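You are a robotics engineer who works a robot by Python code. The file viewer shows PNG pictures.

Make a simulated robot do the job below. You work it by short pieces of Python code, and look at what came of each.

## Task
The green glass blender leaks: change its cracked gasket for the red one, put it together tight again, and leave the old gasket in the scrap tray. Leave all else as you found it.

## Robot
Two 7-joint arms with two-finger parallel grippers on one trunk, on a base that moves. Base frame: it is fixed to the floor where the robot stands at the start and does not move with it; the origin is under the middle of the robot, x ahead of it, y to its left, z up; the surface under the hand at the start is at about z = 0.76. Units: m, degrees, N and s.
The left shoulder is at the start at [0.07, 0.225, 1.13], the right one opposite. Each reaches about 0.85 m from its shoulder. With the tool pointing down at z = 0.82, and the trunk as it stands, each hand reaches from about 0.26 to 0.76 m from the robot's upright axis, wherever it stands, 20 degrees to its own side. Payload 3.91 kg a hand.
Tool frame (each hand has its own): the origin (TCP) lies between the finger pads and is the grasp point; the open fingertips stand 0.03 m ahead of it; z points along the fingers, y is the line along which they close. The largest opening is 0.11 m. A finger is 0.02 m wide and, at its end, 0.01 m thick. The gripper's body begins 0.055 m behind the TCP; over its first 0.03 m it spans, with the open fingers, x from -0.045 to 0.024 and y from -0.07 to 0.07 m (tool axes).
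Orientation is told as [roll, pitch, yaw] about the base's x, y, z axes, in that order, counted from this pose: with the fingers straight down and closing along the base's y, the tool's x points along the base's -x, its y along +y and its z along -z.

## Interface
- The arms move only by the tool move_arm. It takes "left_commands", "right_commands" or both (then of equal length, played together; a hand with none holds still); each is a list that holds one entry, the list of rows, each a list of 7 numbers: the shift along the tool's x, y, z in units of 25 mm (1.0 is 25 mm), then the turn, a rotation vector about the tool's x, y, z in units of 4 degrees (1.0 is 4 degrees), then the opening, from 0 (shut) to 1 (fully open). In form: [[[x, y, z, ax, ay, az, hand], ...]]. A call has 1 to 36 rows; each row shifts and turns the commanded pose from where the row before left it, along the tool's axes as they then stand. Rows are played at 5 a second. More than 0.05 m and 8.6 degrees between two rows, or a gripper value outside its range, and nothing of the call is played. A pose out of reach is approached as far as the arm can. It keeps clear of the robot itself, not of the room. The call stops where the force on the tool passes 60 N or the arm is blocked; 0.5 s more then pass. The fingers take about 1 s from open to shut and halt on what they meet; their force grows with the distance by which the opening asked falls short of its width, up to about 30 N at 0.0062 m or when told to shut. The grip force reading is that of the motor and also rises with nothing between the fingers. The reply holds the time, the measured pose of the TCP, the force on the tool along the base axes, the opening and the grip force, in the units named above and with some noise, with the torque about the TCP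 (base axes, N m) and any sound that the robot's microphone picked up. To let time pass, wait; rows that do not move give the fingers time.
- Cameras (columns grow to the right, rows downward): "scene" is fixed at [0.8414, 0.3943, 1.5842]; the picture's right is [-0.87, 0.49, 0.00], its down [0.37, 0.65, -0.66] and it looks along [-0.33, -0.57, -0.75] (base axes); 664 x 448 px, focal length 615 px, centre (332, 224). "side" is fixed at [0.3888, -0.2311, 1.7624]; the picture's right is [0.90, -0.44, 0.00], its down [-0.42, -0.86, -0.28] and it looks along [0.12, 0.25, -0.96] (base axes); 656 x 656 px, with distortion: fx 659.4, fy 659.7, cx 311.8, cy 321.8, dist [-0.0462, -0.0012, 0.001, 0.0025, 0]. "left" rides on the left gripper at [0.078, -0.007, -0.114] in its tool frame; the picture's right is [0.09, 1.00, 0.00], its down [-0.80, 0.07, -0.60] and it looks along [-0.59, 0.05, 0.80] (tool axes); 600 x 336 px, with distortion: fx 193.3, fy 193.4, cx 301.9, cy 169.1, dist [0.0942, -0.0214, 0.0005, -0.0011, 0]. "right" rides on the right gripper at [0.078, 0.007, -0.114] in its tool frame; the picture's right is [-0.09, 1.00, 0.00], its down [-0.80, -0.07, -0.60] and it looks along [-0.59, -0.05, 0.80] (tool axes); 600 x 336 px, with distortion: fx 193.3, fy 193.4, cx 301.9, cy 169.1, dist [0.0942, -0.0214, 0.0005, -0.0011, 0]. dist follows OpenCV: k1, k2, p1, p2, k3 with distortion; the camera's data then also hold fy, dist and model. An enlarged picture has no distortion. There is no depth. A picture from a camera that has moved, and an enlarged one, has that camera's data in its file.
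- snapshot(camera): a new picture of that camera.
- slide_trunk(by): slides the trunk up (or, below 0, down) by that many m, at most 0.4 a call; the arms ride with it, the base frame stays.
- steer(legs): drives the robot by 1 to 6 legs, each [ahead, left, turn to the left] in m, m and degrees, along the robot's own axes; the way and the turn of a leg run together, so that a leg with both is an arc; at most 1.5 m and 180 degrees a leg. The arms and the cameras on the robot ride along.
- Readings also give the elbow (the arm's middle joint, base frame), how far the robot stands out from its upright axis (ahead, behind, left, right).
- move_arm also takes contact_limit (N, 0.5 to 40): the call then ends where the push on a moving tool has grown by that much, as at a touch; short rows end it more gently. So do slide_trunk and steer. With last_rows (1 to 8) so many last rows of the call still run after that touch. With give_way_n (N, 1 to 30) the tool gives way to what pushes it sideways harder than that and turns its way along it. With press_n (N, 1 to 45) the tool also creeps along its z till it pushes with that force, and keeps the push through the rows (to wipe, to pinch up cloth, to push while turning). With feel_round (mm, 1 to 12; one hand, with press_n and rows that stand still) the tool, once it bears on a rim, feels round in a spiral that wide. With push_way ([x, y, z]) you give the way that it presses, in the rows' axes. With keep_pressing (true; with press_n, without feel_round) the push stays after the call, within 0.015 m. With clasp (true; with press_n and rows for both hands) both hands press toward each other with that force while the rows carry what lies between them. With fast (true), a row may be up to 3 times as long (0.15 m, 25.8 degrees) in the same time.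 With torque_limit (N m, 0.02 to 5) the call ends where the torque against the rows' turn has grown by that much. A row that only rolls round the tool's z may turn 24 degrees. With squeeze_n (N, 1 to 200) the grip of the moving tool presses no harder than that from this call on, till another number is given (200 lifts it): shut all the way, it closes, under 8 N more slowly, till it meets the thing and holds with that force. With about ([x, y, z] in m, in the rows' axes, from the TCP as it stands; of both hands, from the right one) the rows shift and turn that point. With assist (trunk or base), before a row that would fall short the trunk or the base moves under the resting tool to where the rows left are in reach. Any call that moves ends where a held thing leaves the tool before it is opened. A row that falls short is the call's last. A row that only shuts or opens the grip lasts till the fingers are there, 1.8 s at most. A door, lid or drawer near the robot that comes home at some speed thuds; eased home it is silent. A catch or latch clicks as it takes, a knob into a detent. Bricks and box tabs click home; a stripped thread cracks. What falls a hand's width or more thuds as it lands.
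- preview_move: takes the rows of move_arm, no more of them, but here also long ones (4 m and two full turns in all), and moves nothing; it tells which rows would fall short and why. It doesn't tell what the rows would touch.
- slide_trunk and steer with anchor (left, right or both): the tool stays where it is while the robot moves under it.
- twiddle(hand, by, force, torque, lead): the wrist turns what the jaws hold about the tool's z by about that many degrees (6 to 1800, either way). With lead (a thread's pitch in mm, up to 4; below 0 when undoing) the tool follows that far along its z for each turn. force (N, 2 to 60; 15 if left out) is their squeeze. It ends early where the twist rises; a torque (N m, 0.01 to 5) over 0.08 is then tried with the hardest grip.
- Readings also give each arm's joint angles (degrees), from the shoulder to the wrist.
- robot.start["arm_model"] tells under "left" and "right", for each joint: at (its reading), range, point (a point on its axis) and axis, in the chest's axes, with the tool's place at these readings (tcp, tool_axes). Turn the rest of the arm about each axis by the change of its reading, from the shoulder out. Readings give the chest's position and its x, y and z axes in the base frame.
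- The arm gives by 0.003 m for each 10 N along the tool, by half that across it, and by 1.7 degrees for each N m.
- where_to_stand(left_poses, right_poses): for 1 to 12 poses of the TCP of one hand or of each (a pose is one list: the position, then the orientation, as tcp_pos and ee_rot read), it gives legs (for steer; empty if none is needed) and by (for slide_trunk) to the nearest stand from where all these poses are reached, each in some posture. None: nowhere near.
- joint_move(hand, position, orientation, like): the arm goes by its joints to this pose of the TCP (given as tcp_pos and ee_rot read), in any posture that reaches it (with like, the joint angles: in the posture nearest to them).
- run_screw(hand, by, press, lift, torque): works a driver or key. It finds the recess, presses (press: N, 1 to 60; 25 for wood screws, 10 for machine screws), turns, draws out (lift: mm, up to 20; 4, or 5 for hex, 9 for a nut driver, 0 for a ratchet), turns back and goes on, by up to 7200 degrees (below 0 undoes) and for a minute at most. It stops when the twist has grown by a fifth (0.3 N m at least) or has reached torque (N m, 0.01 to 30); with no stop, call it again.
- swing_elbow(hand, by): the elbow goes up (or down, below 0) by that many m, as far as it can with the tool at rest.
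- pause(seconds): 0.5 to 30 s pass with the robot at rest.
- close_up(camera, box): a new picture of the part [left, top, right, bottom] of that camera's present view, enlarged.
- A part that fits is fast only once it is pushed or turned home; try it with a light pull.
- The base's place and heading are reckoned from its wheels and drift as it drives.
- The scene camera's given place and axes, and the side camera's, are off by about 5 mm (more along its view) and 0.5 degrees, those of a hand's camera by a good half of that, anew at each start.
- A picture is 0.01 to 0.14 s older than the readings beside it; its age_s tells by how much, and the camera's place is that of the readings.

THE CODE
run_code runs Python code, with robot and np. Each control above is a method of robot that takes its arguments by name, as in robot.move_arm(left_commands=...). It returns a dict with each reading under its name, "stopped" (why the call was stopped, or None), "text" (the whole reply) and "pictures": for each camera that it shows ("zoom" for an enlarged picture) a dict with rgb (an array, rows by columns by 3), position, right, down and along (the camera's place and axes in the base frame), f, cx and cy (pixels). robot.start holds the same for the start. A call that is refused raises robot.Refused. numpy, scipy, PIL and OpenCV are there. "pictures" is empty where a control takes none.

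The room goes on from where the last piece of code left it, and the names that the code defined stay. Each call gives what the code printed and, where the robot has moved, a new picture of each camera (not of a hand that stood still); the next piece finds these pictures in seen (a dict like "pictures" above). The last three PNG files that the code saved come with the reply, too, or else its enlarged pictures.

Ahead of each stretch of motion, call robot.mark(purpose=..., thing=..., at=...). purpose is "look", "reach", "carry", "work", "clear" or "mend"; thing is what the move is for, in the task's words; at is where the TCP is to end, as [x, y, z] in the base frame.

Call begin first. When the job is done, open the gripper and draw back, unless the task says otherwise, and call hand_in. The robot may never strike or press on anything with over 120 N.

Request:
begin()

```text
The code runs in /workdir/runs/start0.
time: 0.0
left_tcp_pos: [0.4569, 0.1398, 1.0641]
left_ee_rot: [-0.1, 0.2, 0.0]
left_wrist_force: [-0.1, -0.4, -0.2]
left_ft_torque: [-0.01, 0.0, -0.01]
left_gripper_width: 0.1099
left_grip_force: 0.1
left_joint angles: [138.1, 30.1, -115.5, 101.7, -83.7, 39.7, 154.4]
left_elbow: [0.2559, 0.3594, 1.3257]
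right_tcp_pos: [0.4472, -0.2484, 1.0655]
right_ee_rot: [0.0, 0.0, 0.0]
right_wrist_force: [0.9, 0.1, 0.0]
right_ft_torque: [-0.01, 0.04, 0.0]
right_gripper_width: 0.11
right_grip_force: 0.0
right_joint angles: [-20.7, 145.1, 34.9, 108.6, -70.3, 46.9, 144.8]
right_elbow: [0.1746, -0.3849, 1.3598]
trunk travel left (down, up): [-0.625, 0.315]
robot x, y, heading: [0.0003, 0.0007, -0.0]
stands out: [0.509, 0.265, 0.433, 0.467]
chest position: [0.0043, -0.0015, 1.1288]
chest axes: [[1.0, 0.0, -0.0037], [0.0, 1.0, 0.0004], [0.0037, -0.0004, 1.0]]
at 0 s; pictures: scene, right, left, side
```

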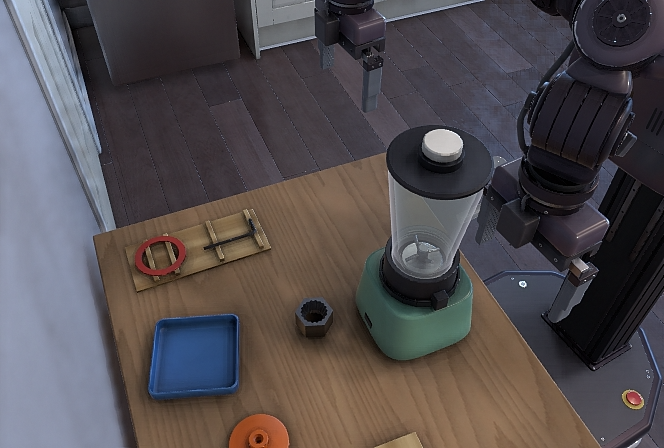

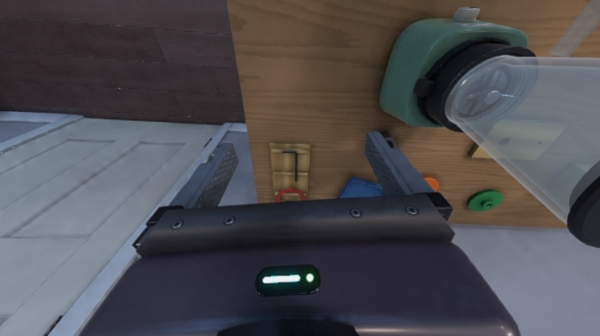

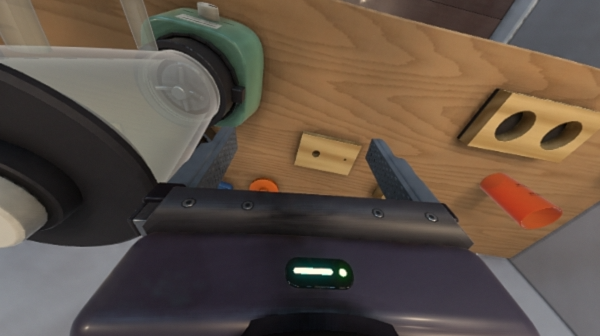

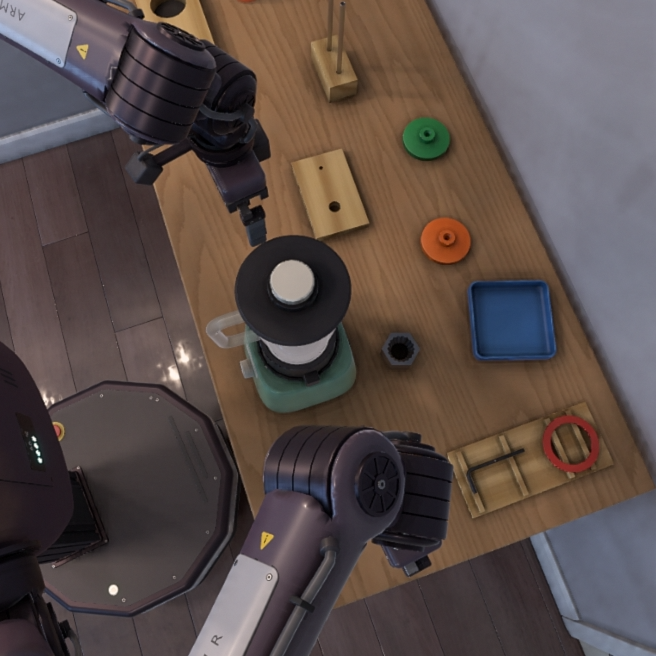

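```python
from PIL import Image
import cv2, json
print(robot.start.keys())
print(robot.start['arm_model'])
def cu(cam, box, name=None):
    r = robot.close_up(camera=cam, box=box)
    p = r['pictures']['zoom']
    if name: Image.fromarray(p['rgb']).save(name)
    return p
a=cu('scene',[330,100,520,370],'a.png')
b=cu('side',[190,220,440,430],'b.png')
c=cu('right',[360,0,600,170],'c.png')
print({k:(v if k!='rgb' else v.shape) for k,v in a.items()})
```

```text
dict_keys(['stopped', 'text', 'time', 'left_tcp_pos', 'left_ee_rot', 'left_wrist_force', 'left_ft_torque', 'left_gripper_width', 'left_grip_force', 'left_joint angles', 'left_elbow', 'right_tcp_pos', 'right_ee_rot', 'right_wrist_force', 'right_ft_torque', 'right_gripper_width', 'right_grip_force', 'right_joint angles', 'right_elbow', 'trunk travel left (down, up)', 'robot x, y, heading', 'stands out', 'chest position', 'chest axes', 'pictures', 'arm_model'])
{'left': {'at': [138.06, 30.07, -115.47, 101.71, -83.74, 39.67, 154.44], 'range': [[-66.0, 170.0], [-23.0, 147.0], [-147.0, 147.0], [2.0, 144.0], [-84.0, 84.0], [-115.0, 115.0], [-172.0, 172.0]], 'point': [[0.0658, 0.1554, 0.0004], [0.0658, 0.2254, 0.0004], [0.1176, 0.2706, 0.0585], [0.251, 0.3602, 0.1951], [0.4051, 0.1198, 0.185], [0.4487, 0.1405, 0.1276], [0.449, 0.1404, 0.0726]], 'axis': [[0.0, -1.0, 0.0004], [-0.7463, 0.0003, 0.6656], [-0.576, -0.5013, -0.6457], [0.5304, 0.3718, -0.7618], [-0.6902, -0.3324, -0.6428], [-0.4314, 0.9022, -0.0032], [-0.0065, 0.0004, 1.0]], 'slides': [False, False, False, False, False, False, False], 'tcp': [0.4499, 0.1404, -0.0624], 'tool_axes': [[-1.0, 0.0001, -0.0065], [0.0001, 1.0, -0.0004], [0.0065, -0.0004, -1.0]]}, 'right': {'at': [-20.75, 145.06, 34.92, 108.57, -70.29, 46.89, 144.8], 'range': [[-66.0, 170.0], [-23.0, 147.0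], [-147.0, 147.0], [2.0, 144.0], [-84.0, 84.0], [-115.0, 115.0], [-172.0, 172.0]], 'point': [[0.0658, -0.1546, 0.0005], [0.0658, -0.2246, 0.0005], [0.0917, -0.2761, 0.0696], [0.1697, -0.3869, 0.2313], [0.3932, -0.216, 0.1815], [0.4382, -0.2476, 0.1305], [0.4386, -0.2477, 0.0755]], 'axis': [[0.0, -1.0, 0.0004], [-0.9365, 0.0001, 0.3507], [0.2875, -0.5725, 0.7679], [-0.3714, 0.6724, 0.6403], [0.5537, -0.3932, 0.734], [0.5763, 0.8172, 0.003], [0.0065, -0.0009, -1.0]], 'slides': [False, False, False, False, False, False, False], 'tcp': [0.4395, -0.2478, -0.0595], 'tool_axes': [[-1.0, -0.0001, -0.0065], [-0.0001, 1.0, -0.0009], [0.0065, -0.0009, -1.0]]}}
{'position': array([0.8414, 0.3943, 1.5842]), 'right': array([-0.8689,  0.495 ,  0.    ]), 'down': array([ 0.3718,  0.6526, -0.6603]), 'along': array([-0.3268, -0.5737, -0.751 ]), 'f': 1021.2, 'cx': 177.7, 'cy': 205.7, 'age_s': 0.085, 'rgb': (448, 664, 3)}
at 0 s; pictures: a.png, b.png, c.png
```

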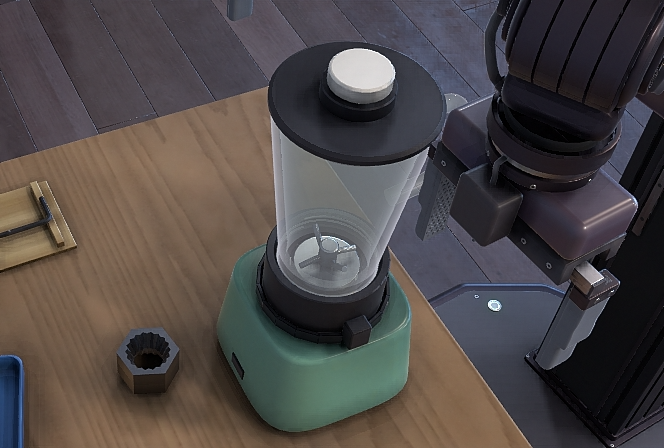

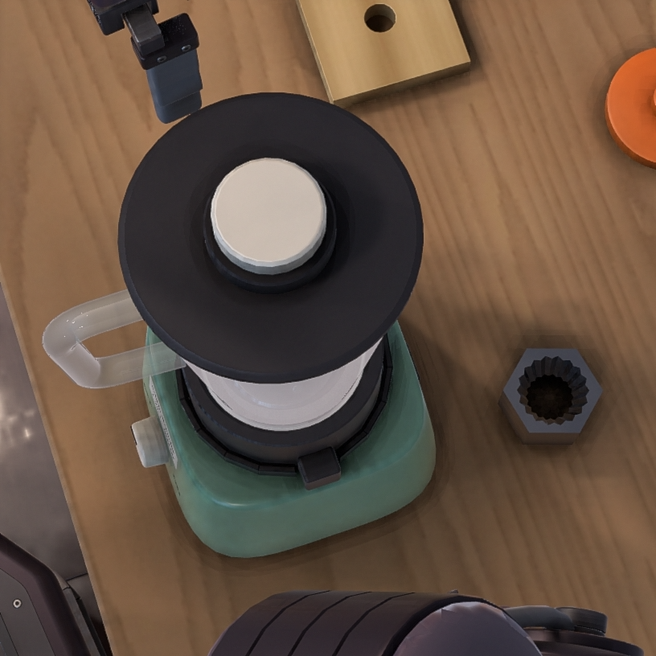

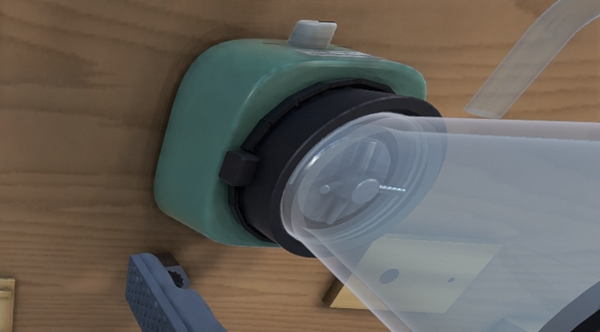

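```python
a=cu('scene',[370,220,480,330],'a.png')
b=cu('left',[130,0,270,130],'b.png')
c=cu('side',[225,325,355,420],'c.png')
```

```text
at 0 s; pictures: a.png, b.png, c.png
```

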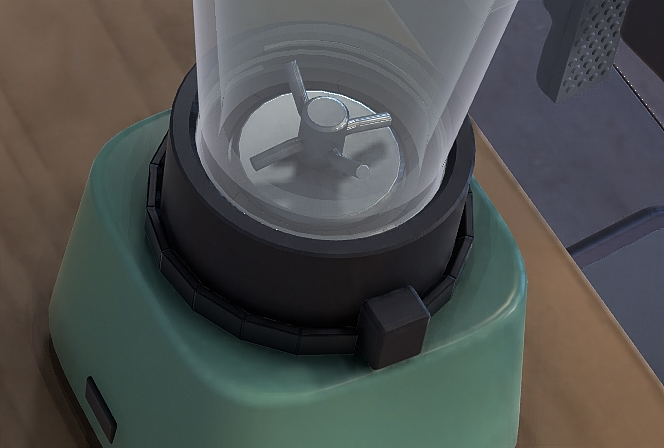

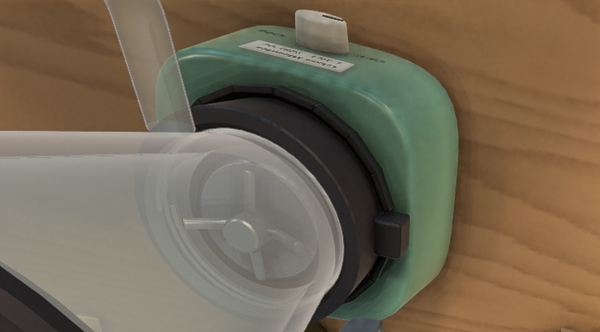

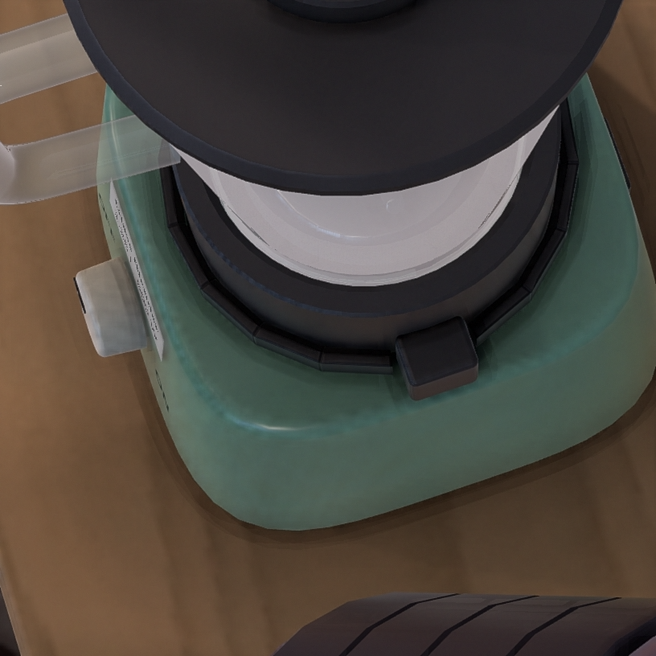

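```python
a=cu('scene',[115,190,285,305],'a.png')
b=cu('side',[440,380,620,530],'b.png')
c=cu('side',[270,0,510,280],'c.png')
```

```text
at 0 s; pictures: a.png, b.png, c.png
```

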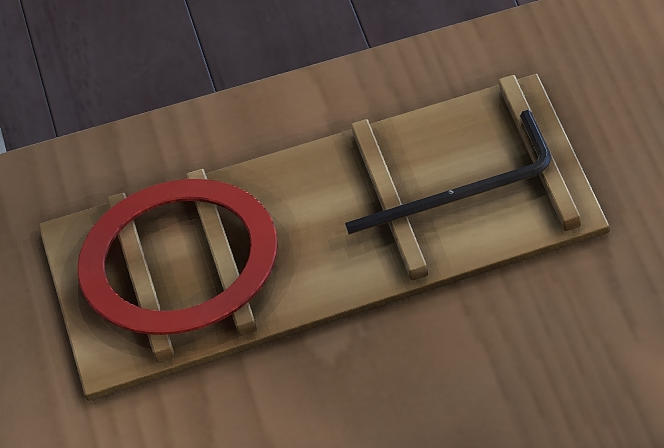

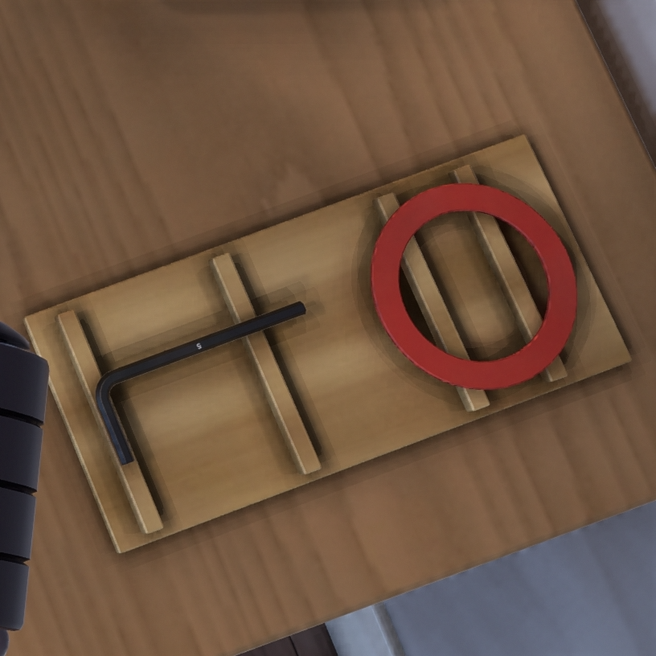

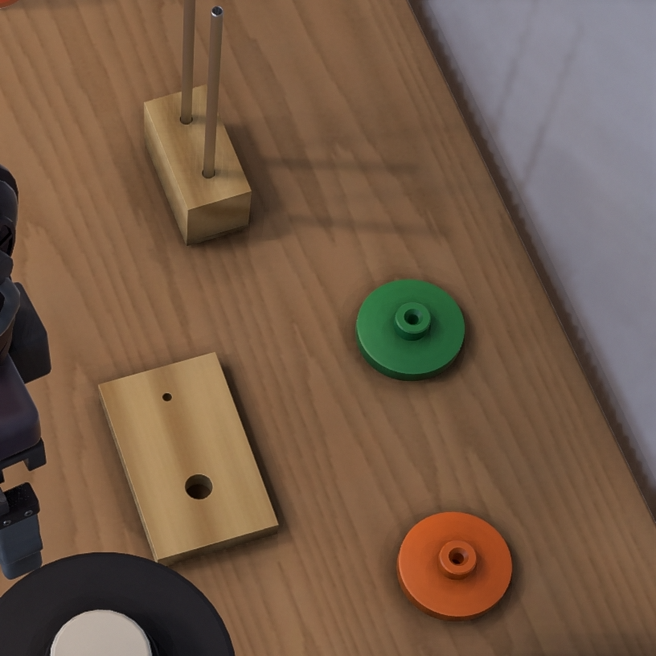

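```python
for k,p in robot.start['pictures'].items():
    print(k,{kk:(v if kk!='rgb' else v.shape) for kk,v in p.items()})
def ray(p,uv):
    u,v=uv
    if 'dist' in p and p['dist'] is not None:
        K=np.array([[p['f'],0,p['cx']],[0,p.get('fy',p['f']),p['cy']],[0,0,1]])
        x,y=cv2.undistortPoints(np.array([[[u,v]]],float),K,np.array(p['dist'],float))[0,0]
    else:
        x=(u-p['cx'])/p['f']; y=(v-p['cy'])/p.get('fy',p['f'])
    d=np.array(p['right'])*x+np.array(p['down'])*y+np.array(p['along'])
    return np.array(p['position'],float), d/np.linalg.norm(d)
def onz(p,uv,z):
    o,d=ray(p,uv); return o+d*(z-o[2])/d[2]
def tri(*obs):
    A=np.zeros((3,3));b=np.zeros(3);R=[]
    for p,uv in obs:
        o,d=ray(p,uv);M=np.eye(3)-np.outer(d,d);A+=M;b+=M@o;R.append((o,M))
    x=np.linalg.solve(A,b)
    return x.round(4),[round(float(np.linalg.norm(M@(x-o))),4) for o,M in R]
def proj(p,X):
    X=np.atleast_2d(X)-np.array(p['position'])
    c=np.stack([X@np.array(p['right']),X@np.array(p['down']),X@np.array(p['along'])],1)
    if 'dist' in p and p['dist'] is not None:
        K=np.array([[p['f'],0,p['cx']],[0,p.get('fy',p['f']),p['cy']],[0,0,1]])
        return cv2.projectPoints(c,np.zeros(3),np.zeros(3),K,np.array(p['dist'],float))[0][:,0]
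    return np.stack([c[:,0]/c[:,2]*p['f']+p['cx'],c[:,1]/c[:,2]*p.get('fy',p['f'])+p['cy']],1)
S=robot.start['pictures']
sc,sd,lf,rt=S['scene'],S['side'],S['left'],S['right']
print('cap',tri((sc,(442,143)),(sd,(292.5,281))))
print('red',tri((sc,(160.5,256)),(sd,(571.5,444))))
print('socket',tri((sc,(314,311)),(sd,(401,347))))
print('tray',tri((sc,(196,351)),(sd,(513,320))))
print('blade',tri((sc,(424,248)),(lf,(187,94)),(rt,(491,103))))
print('orange',tri((sc,(258,437)),(sd,(447,237))))
a=cu('scene',[380,110,510,240],'a.png')
b=cu('side',[195,285,285,375],'b.png')
c=cu('right',[400,60,500,140],'c.png')
```

```text
scene {'position': array([0.8414, 0.3943, 1.5842]), 'right': array([-0.8689,  0.495 ,  0.    ]), 'down': array([ 0.3718,  0.6526, -0.6603]), 'along': array([-0.3268, -0.5737, -0.751 ]), 'f': 615.4, 'cx': 332.0, 'cy': 224.0, 'age_s': 0.085, 'rgb': (448, 664, 3)}
right {'position': array([ 0.3694, -0.2401,  1.1802]), 'right': array([ 0.0874,  0.9961, -0.0012]), 'down': array([ 0.8026, -0.0697,  0.5924]), 'along': array([ 0.5901, -0.0528, -0.8056]), 'f': 193.3, 'cx': 301.9, 'cy': 169.1, 'fy': 193.4, 'dist': array([ 0.0942, -0.0214,  0.0005, -0.0011,  0.    ]), 'model': 'radial', 'age_s': 0.019, 'rgb': (336, 600, 3)}
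left {'position': array([0.3809, 0.1326, 1.1789]), 'right': array([-8.730e-02,  9.962e-01,  8.000e-04]), 'down': array([0.8026, 0.0699, 0.5924]), 'along': array([ 0.5902,  0.0523, -0.8056]), 'f': 193.3, 'cx': 301.9, 'cy': 169.1, 'fy': 193.4, 'dist': array([ 0.0942, -0.0214,  0.0005, -0.0011,  0.    ]), 'model': 'radial', 'age_s': 0.019, 'rgb': (336, 600, 3)}
side {'position': array([ 0.3888, -0.2311,  1.7624]), 'right': array([ 0.9002, -0.4354,  0.    ]), 'down': array([-0.4182, -0.8647, -0.2781]), 'along': array([ 0.1211,  0.2503, -0.9606]), 'f': 659.4, 'cx': 311.8, 'cy': 321.8, 'fy': 659.7, 'dist': array([-0.0462, -0.0012,  0.001 ,  0.0025,  0.    ]), 'model': 'radial', 'age_s': 0.082, 'rgb': (656, 656, 3)}
cap (array([ 0.4689, -0.0114,  1.1145]), [0.0035, 0.0035])
red (array([ 0.7767, -0.3106,  0.7709]), [0.0038, 0.0038])
socket (array([ 0.6117, -0.0714,  0.7952]), [0.0036, 0.0036])
tray (array([ 0.7921, -0.1064,  0.7789]), [0.0043, 0.0043])
blade (array([ 0.4697, -0.0081,  0.9217]), [0.0048, 0.0052, 0.0074])
orange (array([0.7673, 0.059 , 0.7826]), [0.0031, 0.0031])
at 0 s; pictures: a.png, b.png, c.png
```

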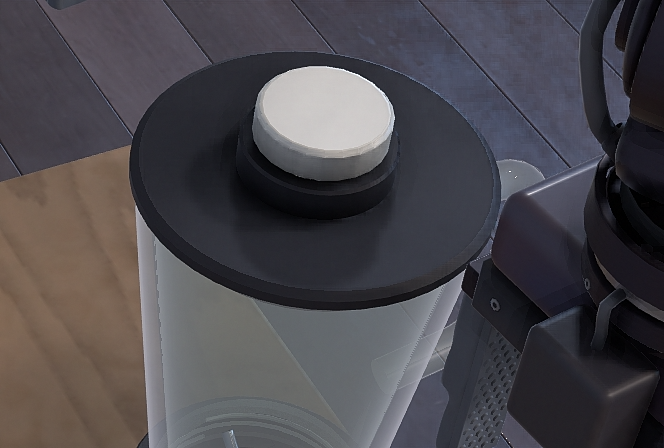

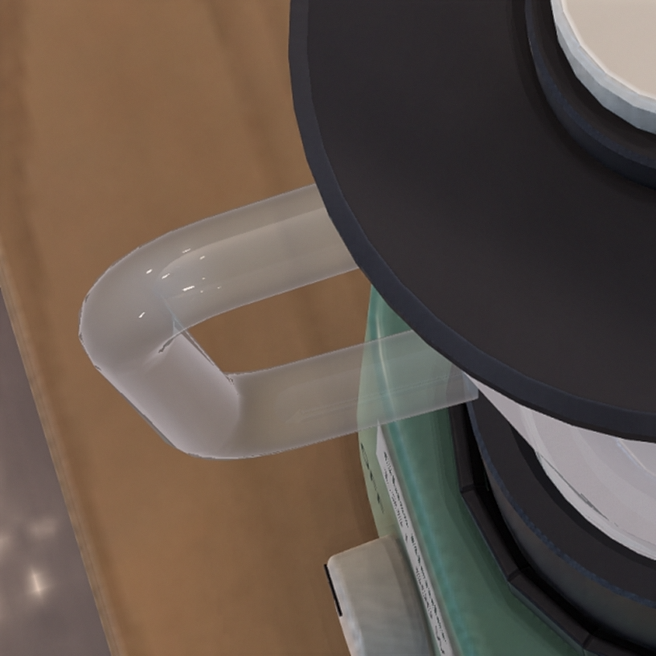

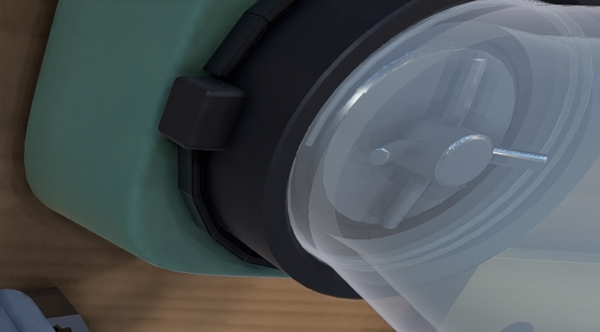

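```python
a=cu('left',[155,0,255,56])
Image.fromarray(a['rgb']).rotate(180).resize((1200,672),Image.LANCZOS).save('a.png')
b=cu('left',[140,45,250,135])
Image.fromarray(b['rgb']).resize((1200,672),Image.LANCZOS).save('b.png')
c=cu('scene',[385,225,465,290])
im=c['rgb'].astype(float); im=np.clip((im/255)**0.7*255*1.2,0,255).astype(np.uint8)
Image.fromarray(im).resize((1328,896),Image.LANCZOS).save('c.png')
```

```text
at 0 s; pictures: a.png, b.png, c.png
```

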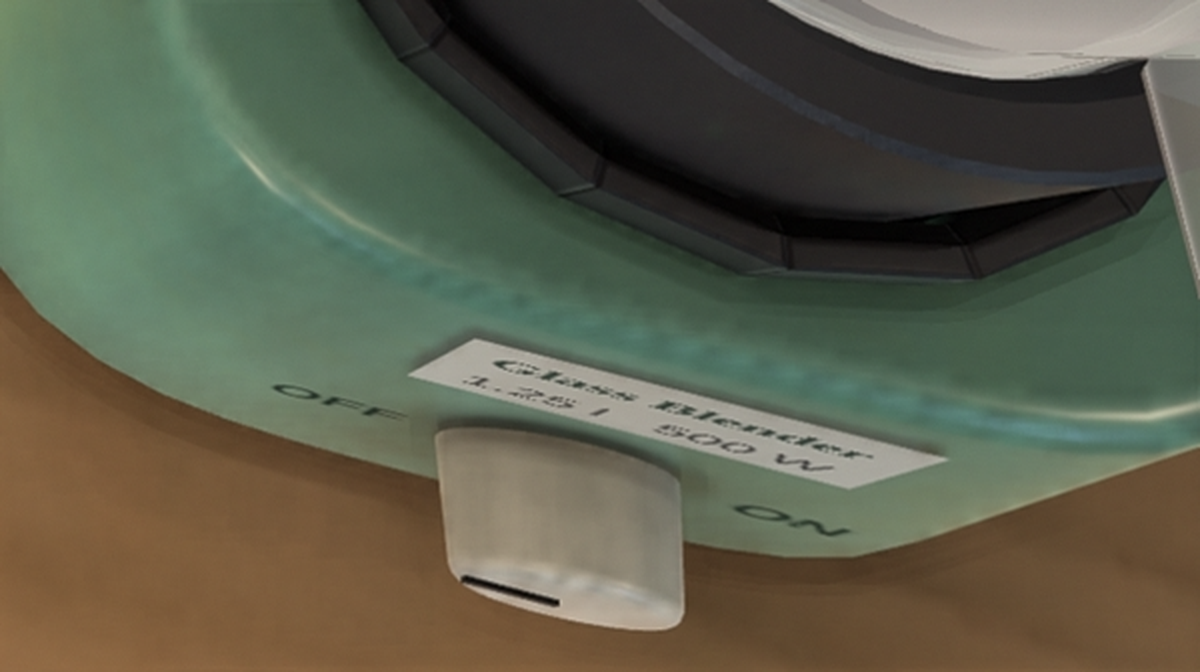

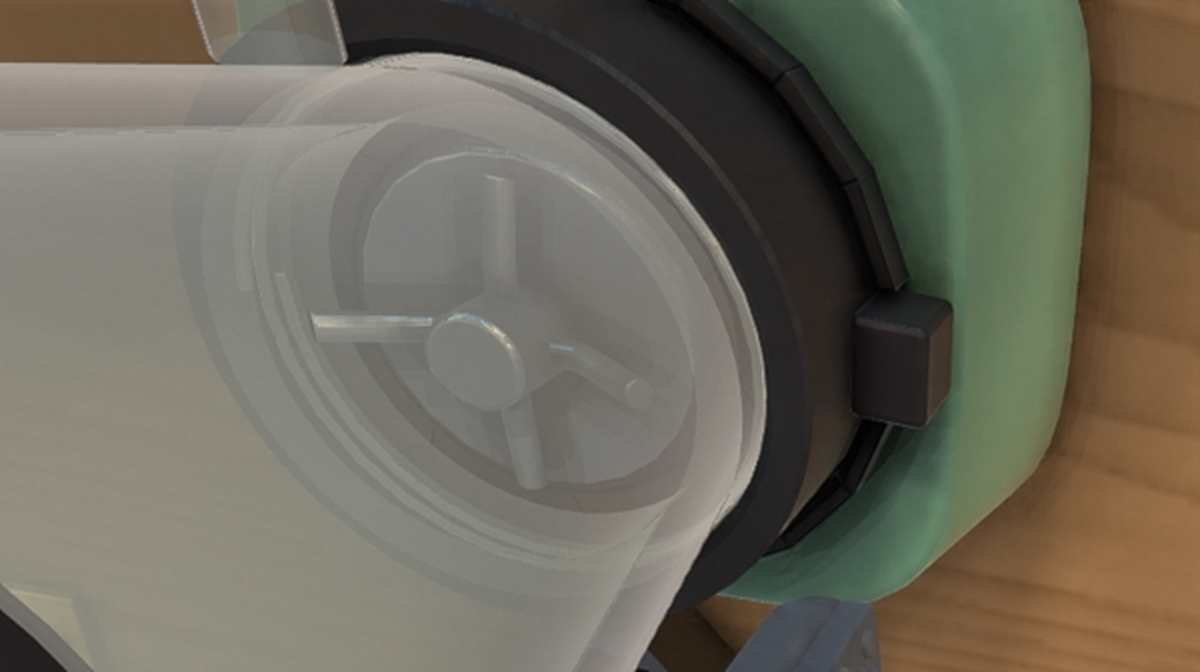

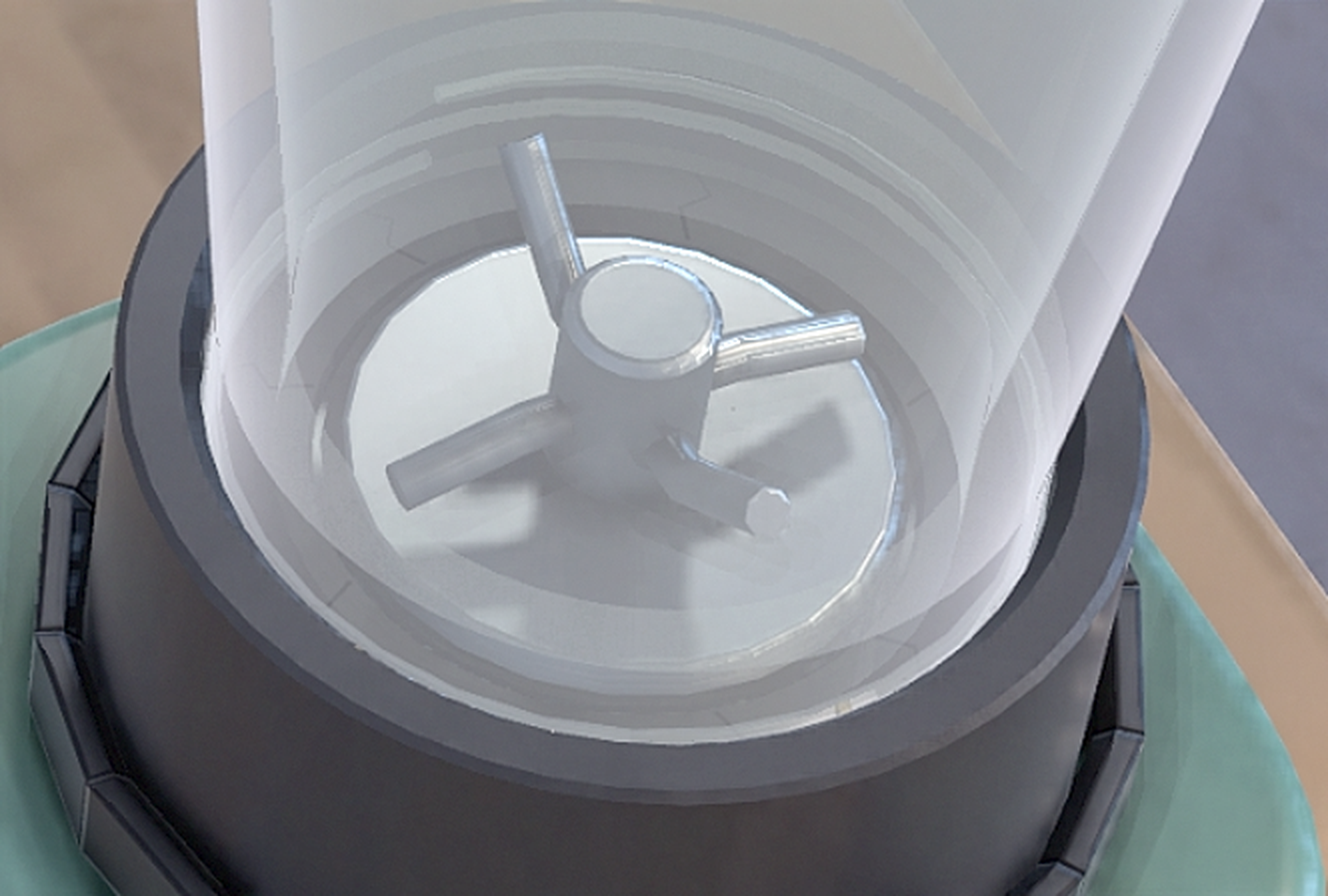

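```python
def show(p,name,scale=1.5,gamma=1.0,grid=0,pts=None,curves=None):
    im=p['rgb'].astype(float)
    im=np.clip((im/255)**gamma*255,0,255).astype(np.uint8)
    im=cv2.resize(im,None,fx=scale,fy=scale,interpolation=cv2.INTER_CUBIC)
    if curves is not None:
        for C in curves:
            uv=(proj(p,C)+0.0)*scale
            for q in uv:
                if np.all(np.abs(q)<1e4): cv2.circle(im,(int(round(q[0]-0.5)),int(round(q[1]-0.5))),1,(255,255,0),-1)
    if pts is not None:
        for q in proj(p,np.array(pts))*scale:
            if np.all(np.abs(q)<1e4): cv2.drawMarker(im,(int(round(q[0]-0.5)),int(round(q[1]-0.5))),(255,0,0),cv2.MARKER_CROSS,9,1)
    Image.fromarray(im).save(name)
from scipy.spatial.transform import Rotation as Rot
R0=np.diag([-1.,1,-1])
def Rof(rpy): return Rot.from_euler('xyz',rpy,degrees=True).as_matrix()@R0
def rpyof(R): return Rot.from_matrix(R@R0.T).as_euler('xyz',degrees=True)
st=robot.start
def tips(pos,rpy,w):
    R=Rof(rpy);out=[]
    for s in(-1,1):
        for x in(-.01,.01):
            for y in (w/2,w/2+.01):
                out.append(np.array(pos)+R@np.array([x,s*y,.03]))
    return out
TL=tips(st['left_tcp_pos'],st['left_ee_rot'],.11);TR=tips(st['right_tcp_pos'],st['right_ee_rot'],.11)
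z1=cu('scene',[290,30,410,120]); show(z1,'a.png',1.5,0.7,pts=TR)
z2=cu('scene',[460,220,600,330]); show(z2,'b.png',1.5,0.7,pts=TL)
z3=cu('side',[200,160,310,270]); show(z3,'c.png',1.5,0.7,pts=TL)
```

```text
at 0 s; pictures: a.png, b.png, c.png
```

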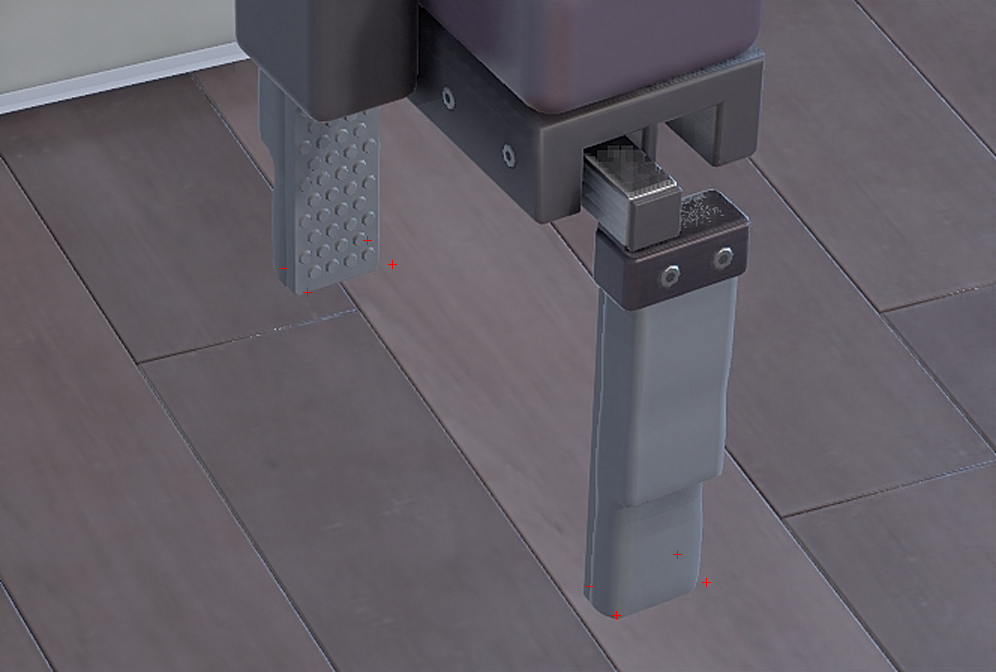

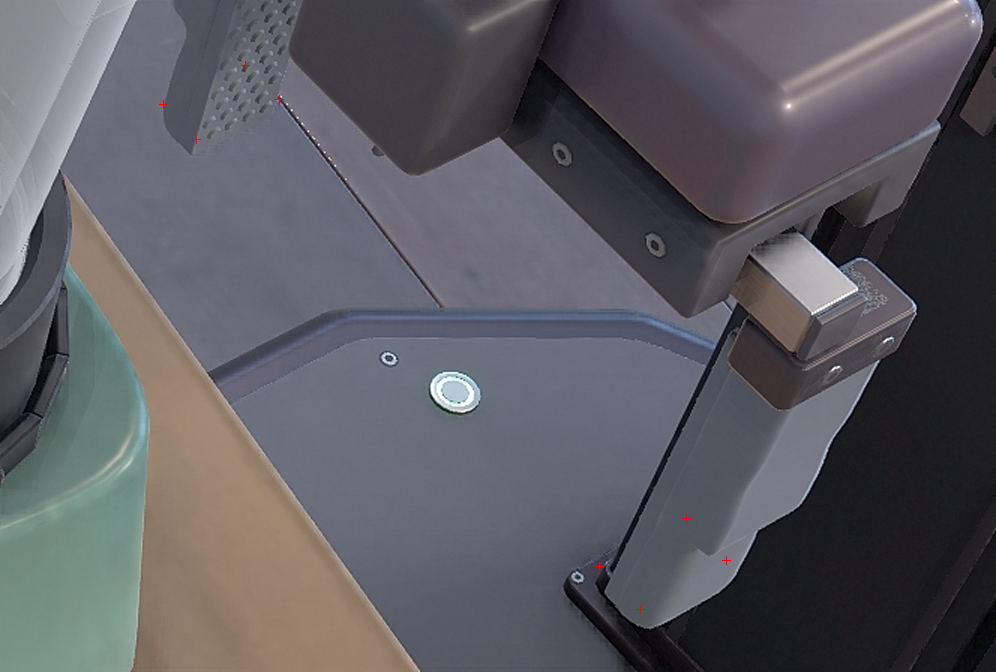

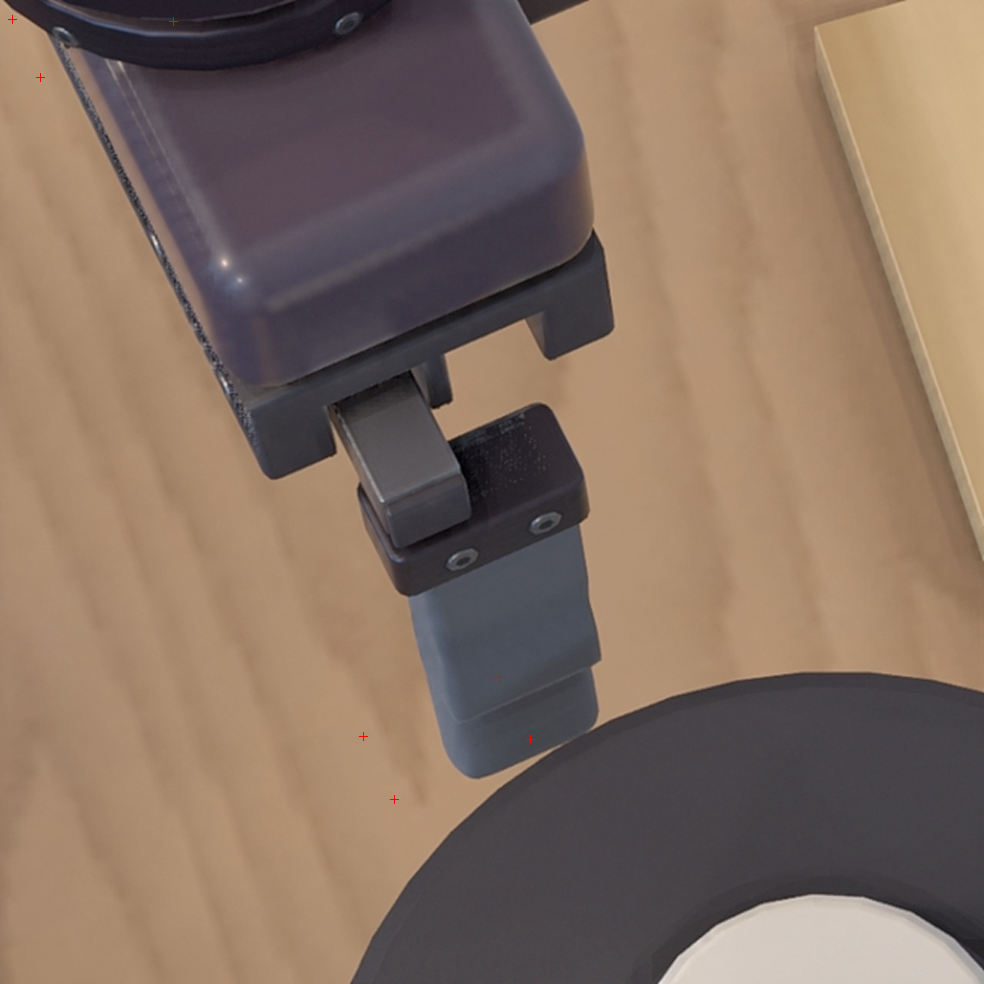

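```python
z4=cu('right',[240,130,370,205]); show(z4,'a.png',1.7,0.8)
z5=cu('left',[230,115,380,200]); show(z5,'b.png',1.7,0.8)
z6=cu('right',[410,110,580,220]); show(z6,'c.png',1.7,0.8)
```

```text
at 0 s; pictures: a.png, b.png, c.png
```

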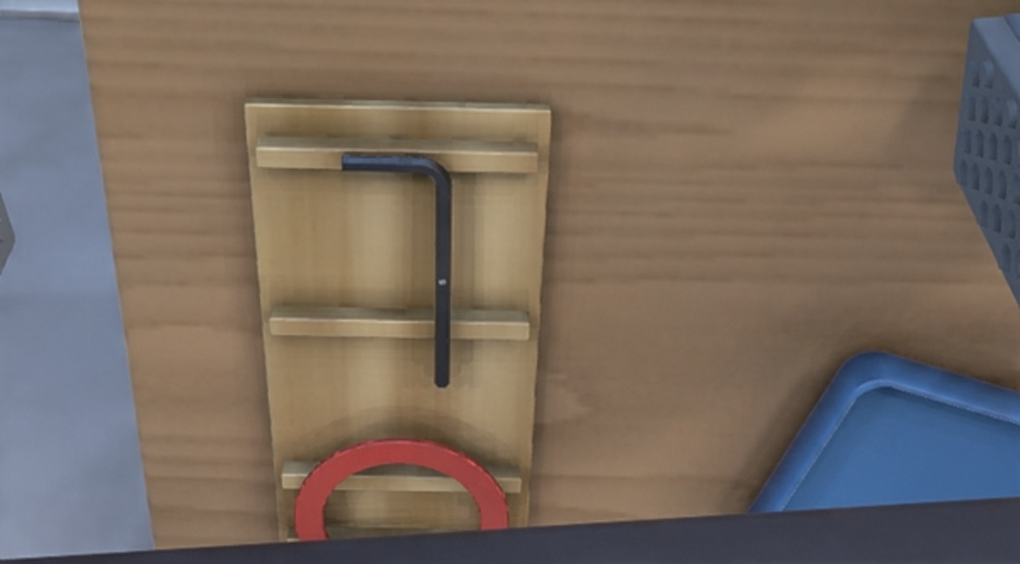

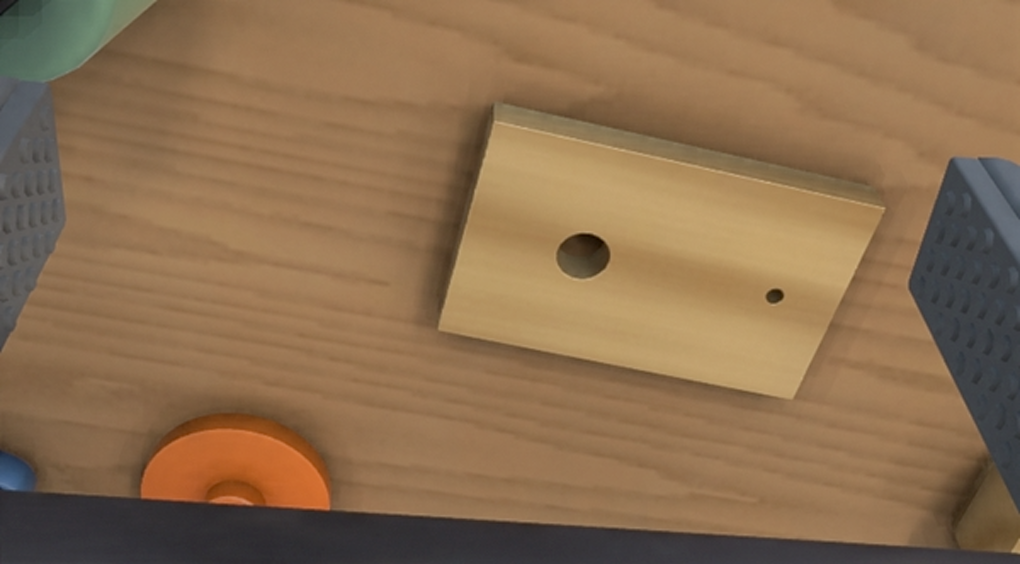

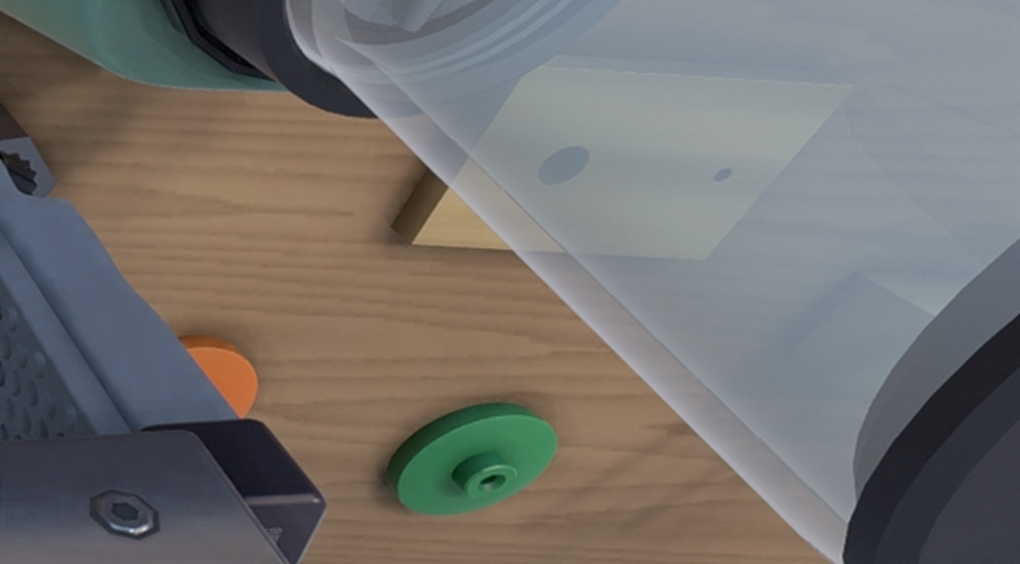

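```python
z7=cu('scene',[115,190,285,305]); show(z7,'a.png',1.5,0.8)
z8=cu('side',[440,380,620,530]); show(z8,'b.png',1.5,0.8)
z9=cu('side',[280,100,490,290]); show(z9,'c.png',1.5,0.8)
```

```text
at 0 s; pictures: a.png, b.png, c.png
```

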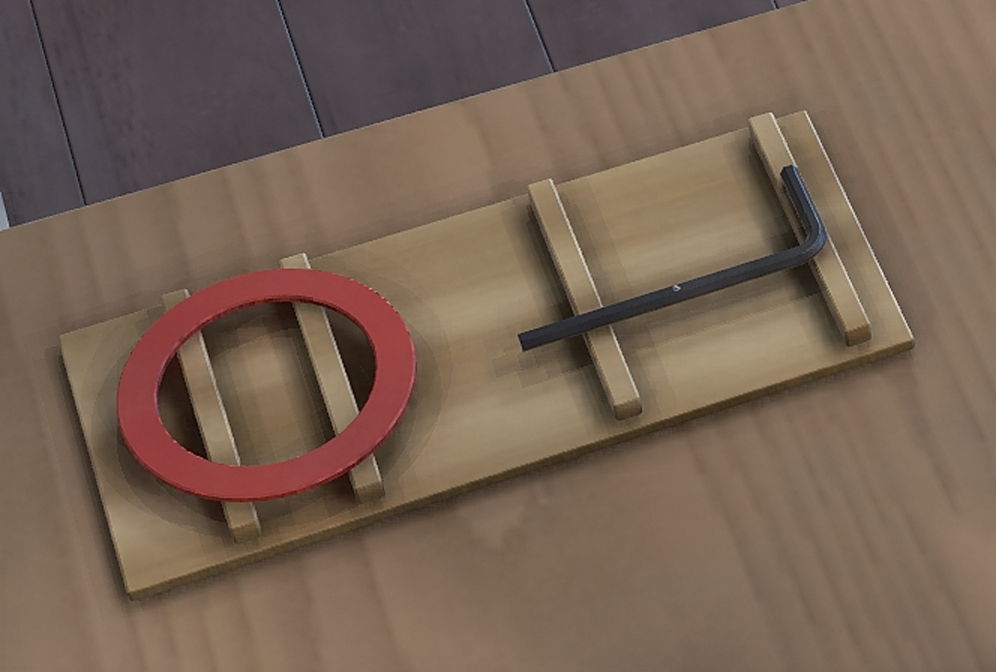

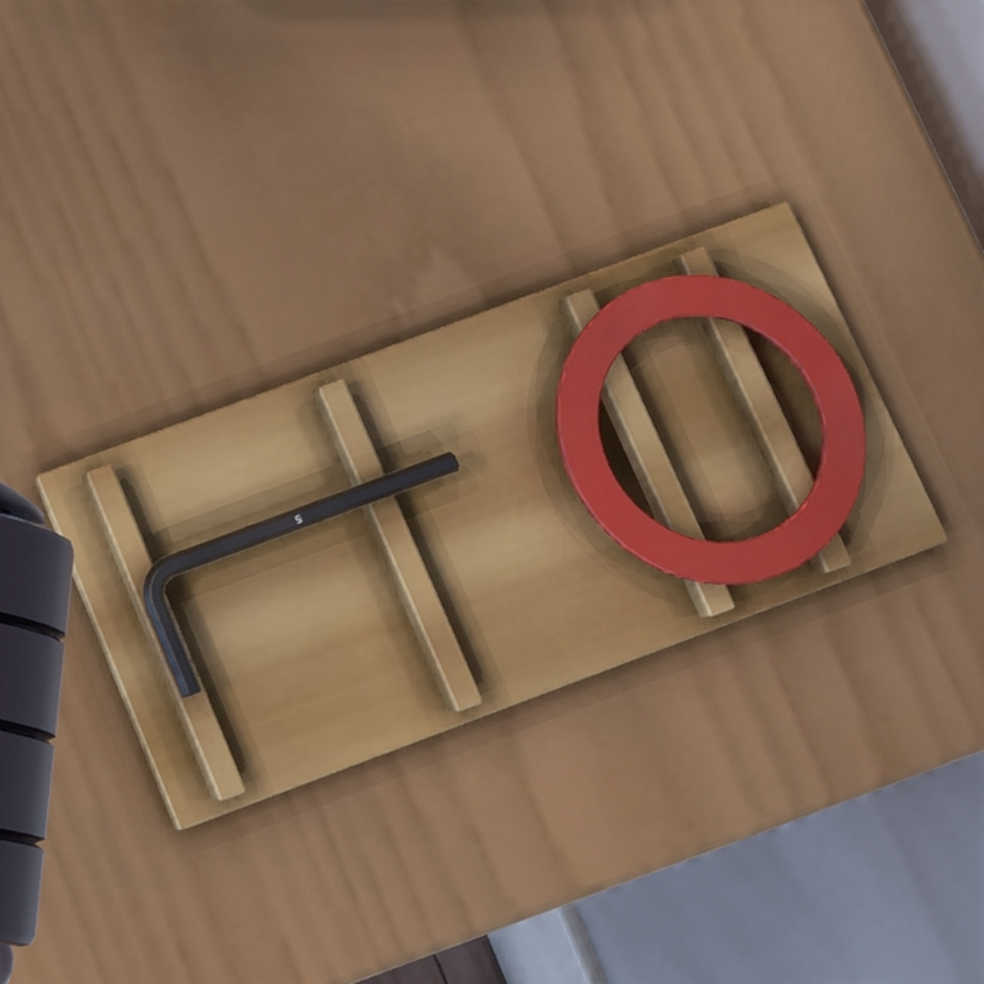

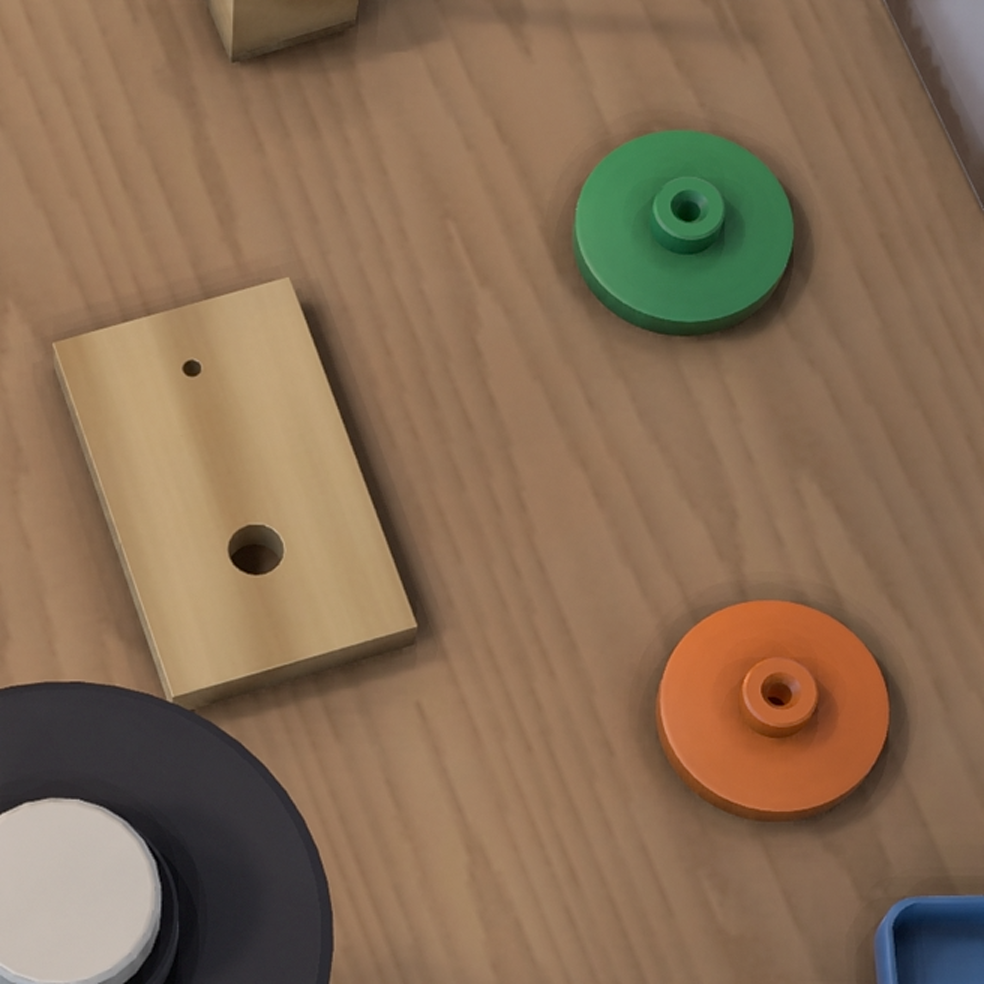

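```python
z10=cu('scene',[215,280,455,448]); show(z10,'a.png',1.5,0.8)
z11=cu('side',[195,225,435,425]); show(z11,'b.png',1.5,0.7)
z12=cu('scene',[340,115,510,330]); show(z12,'c.png',2,0.7)
```

```text
at 0 s; pictures: a.png, b.png, c.png
```

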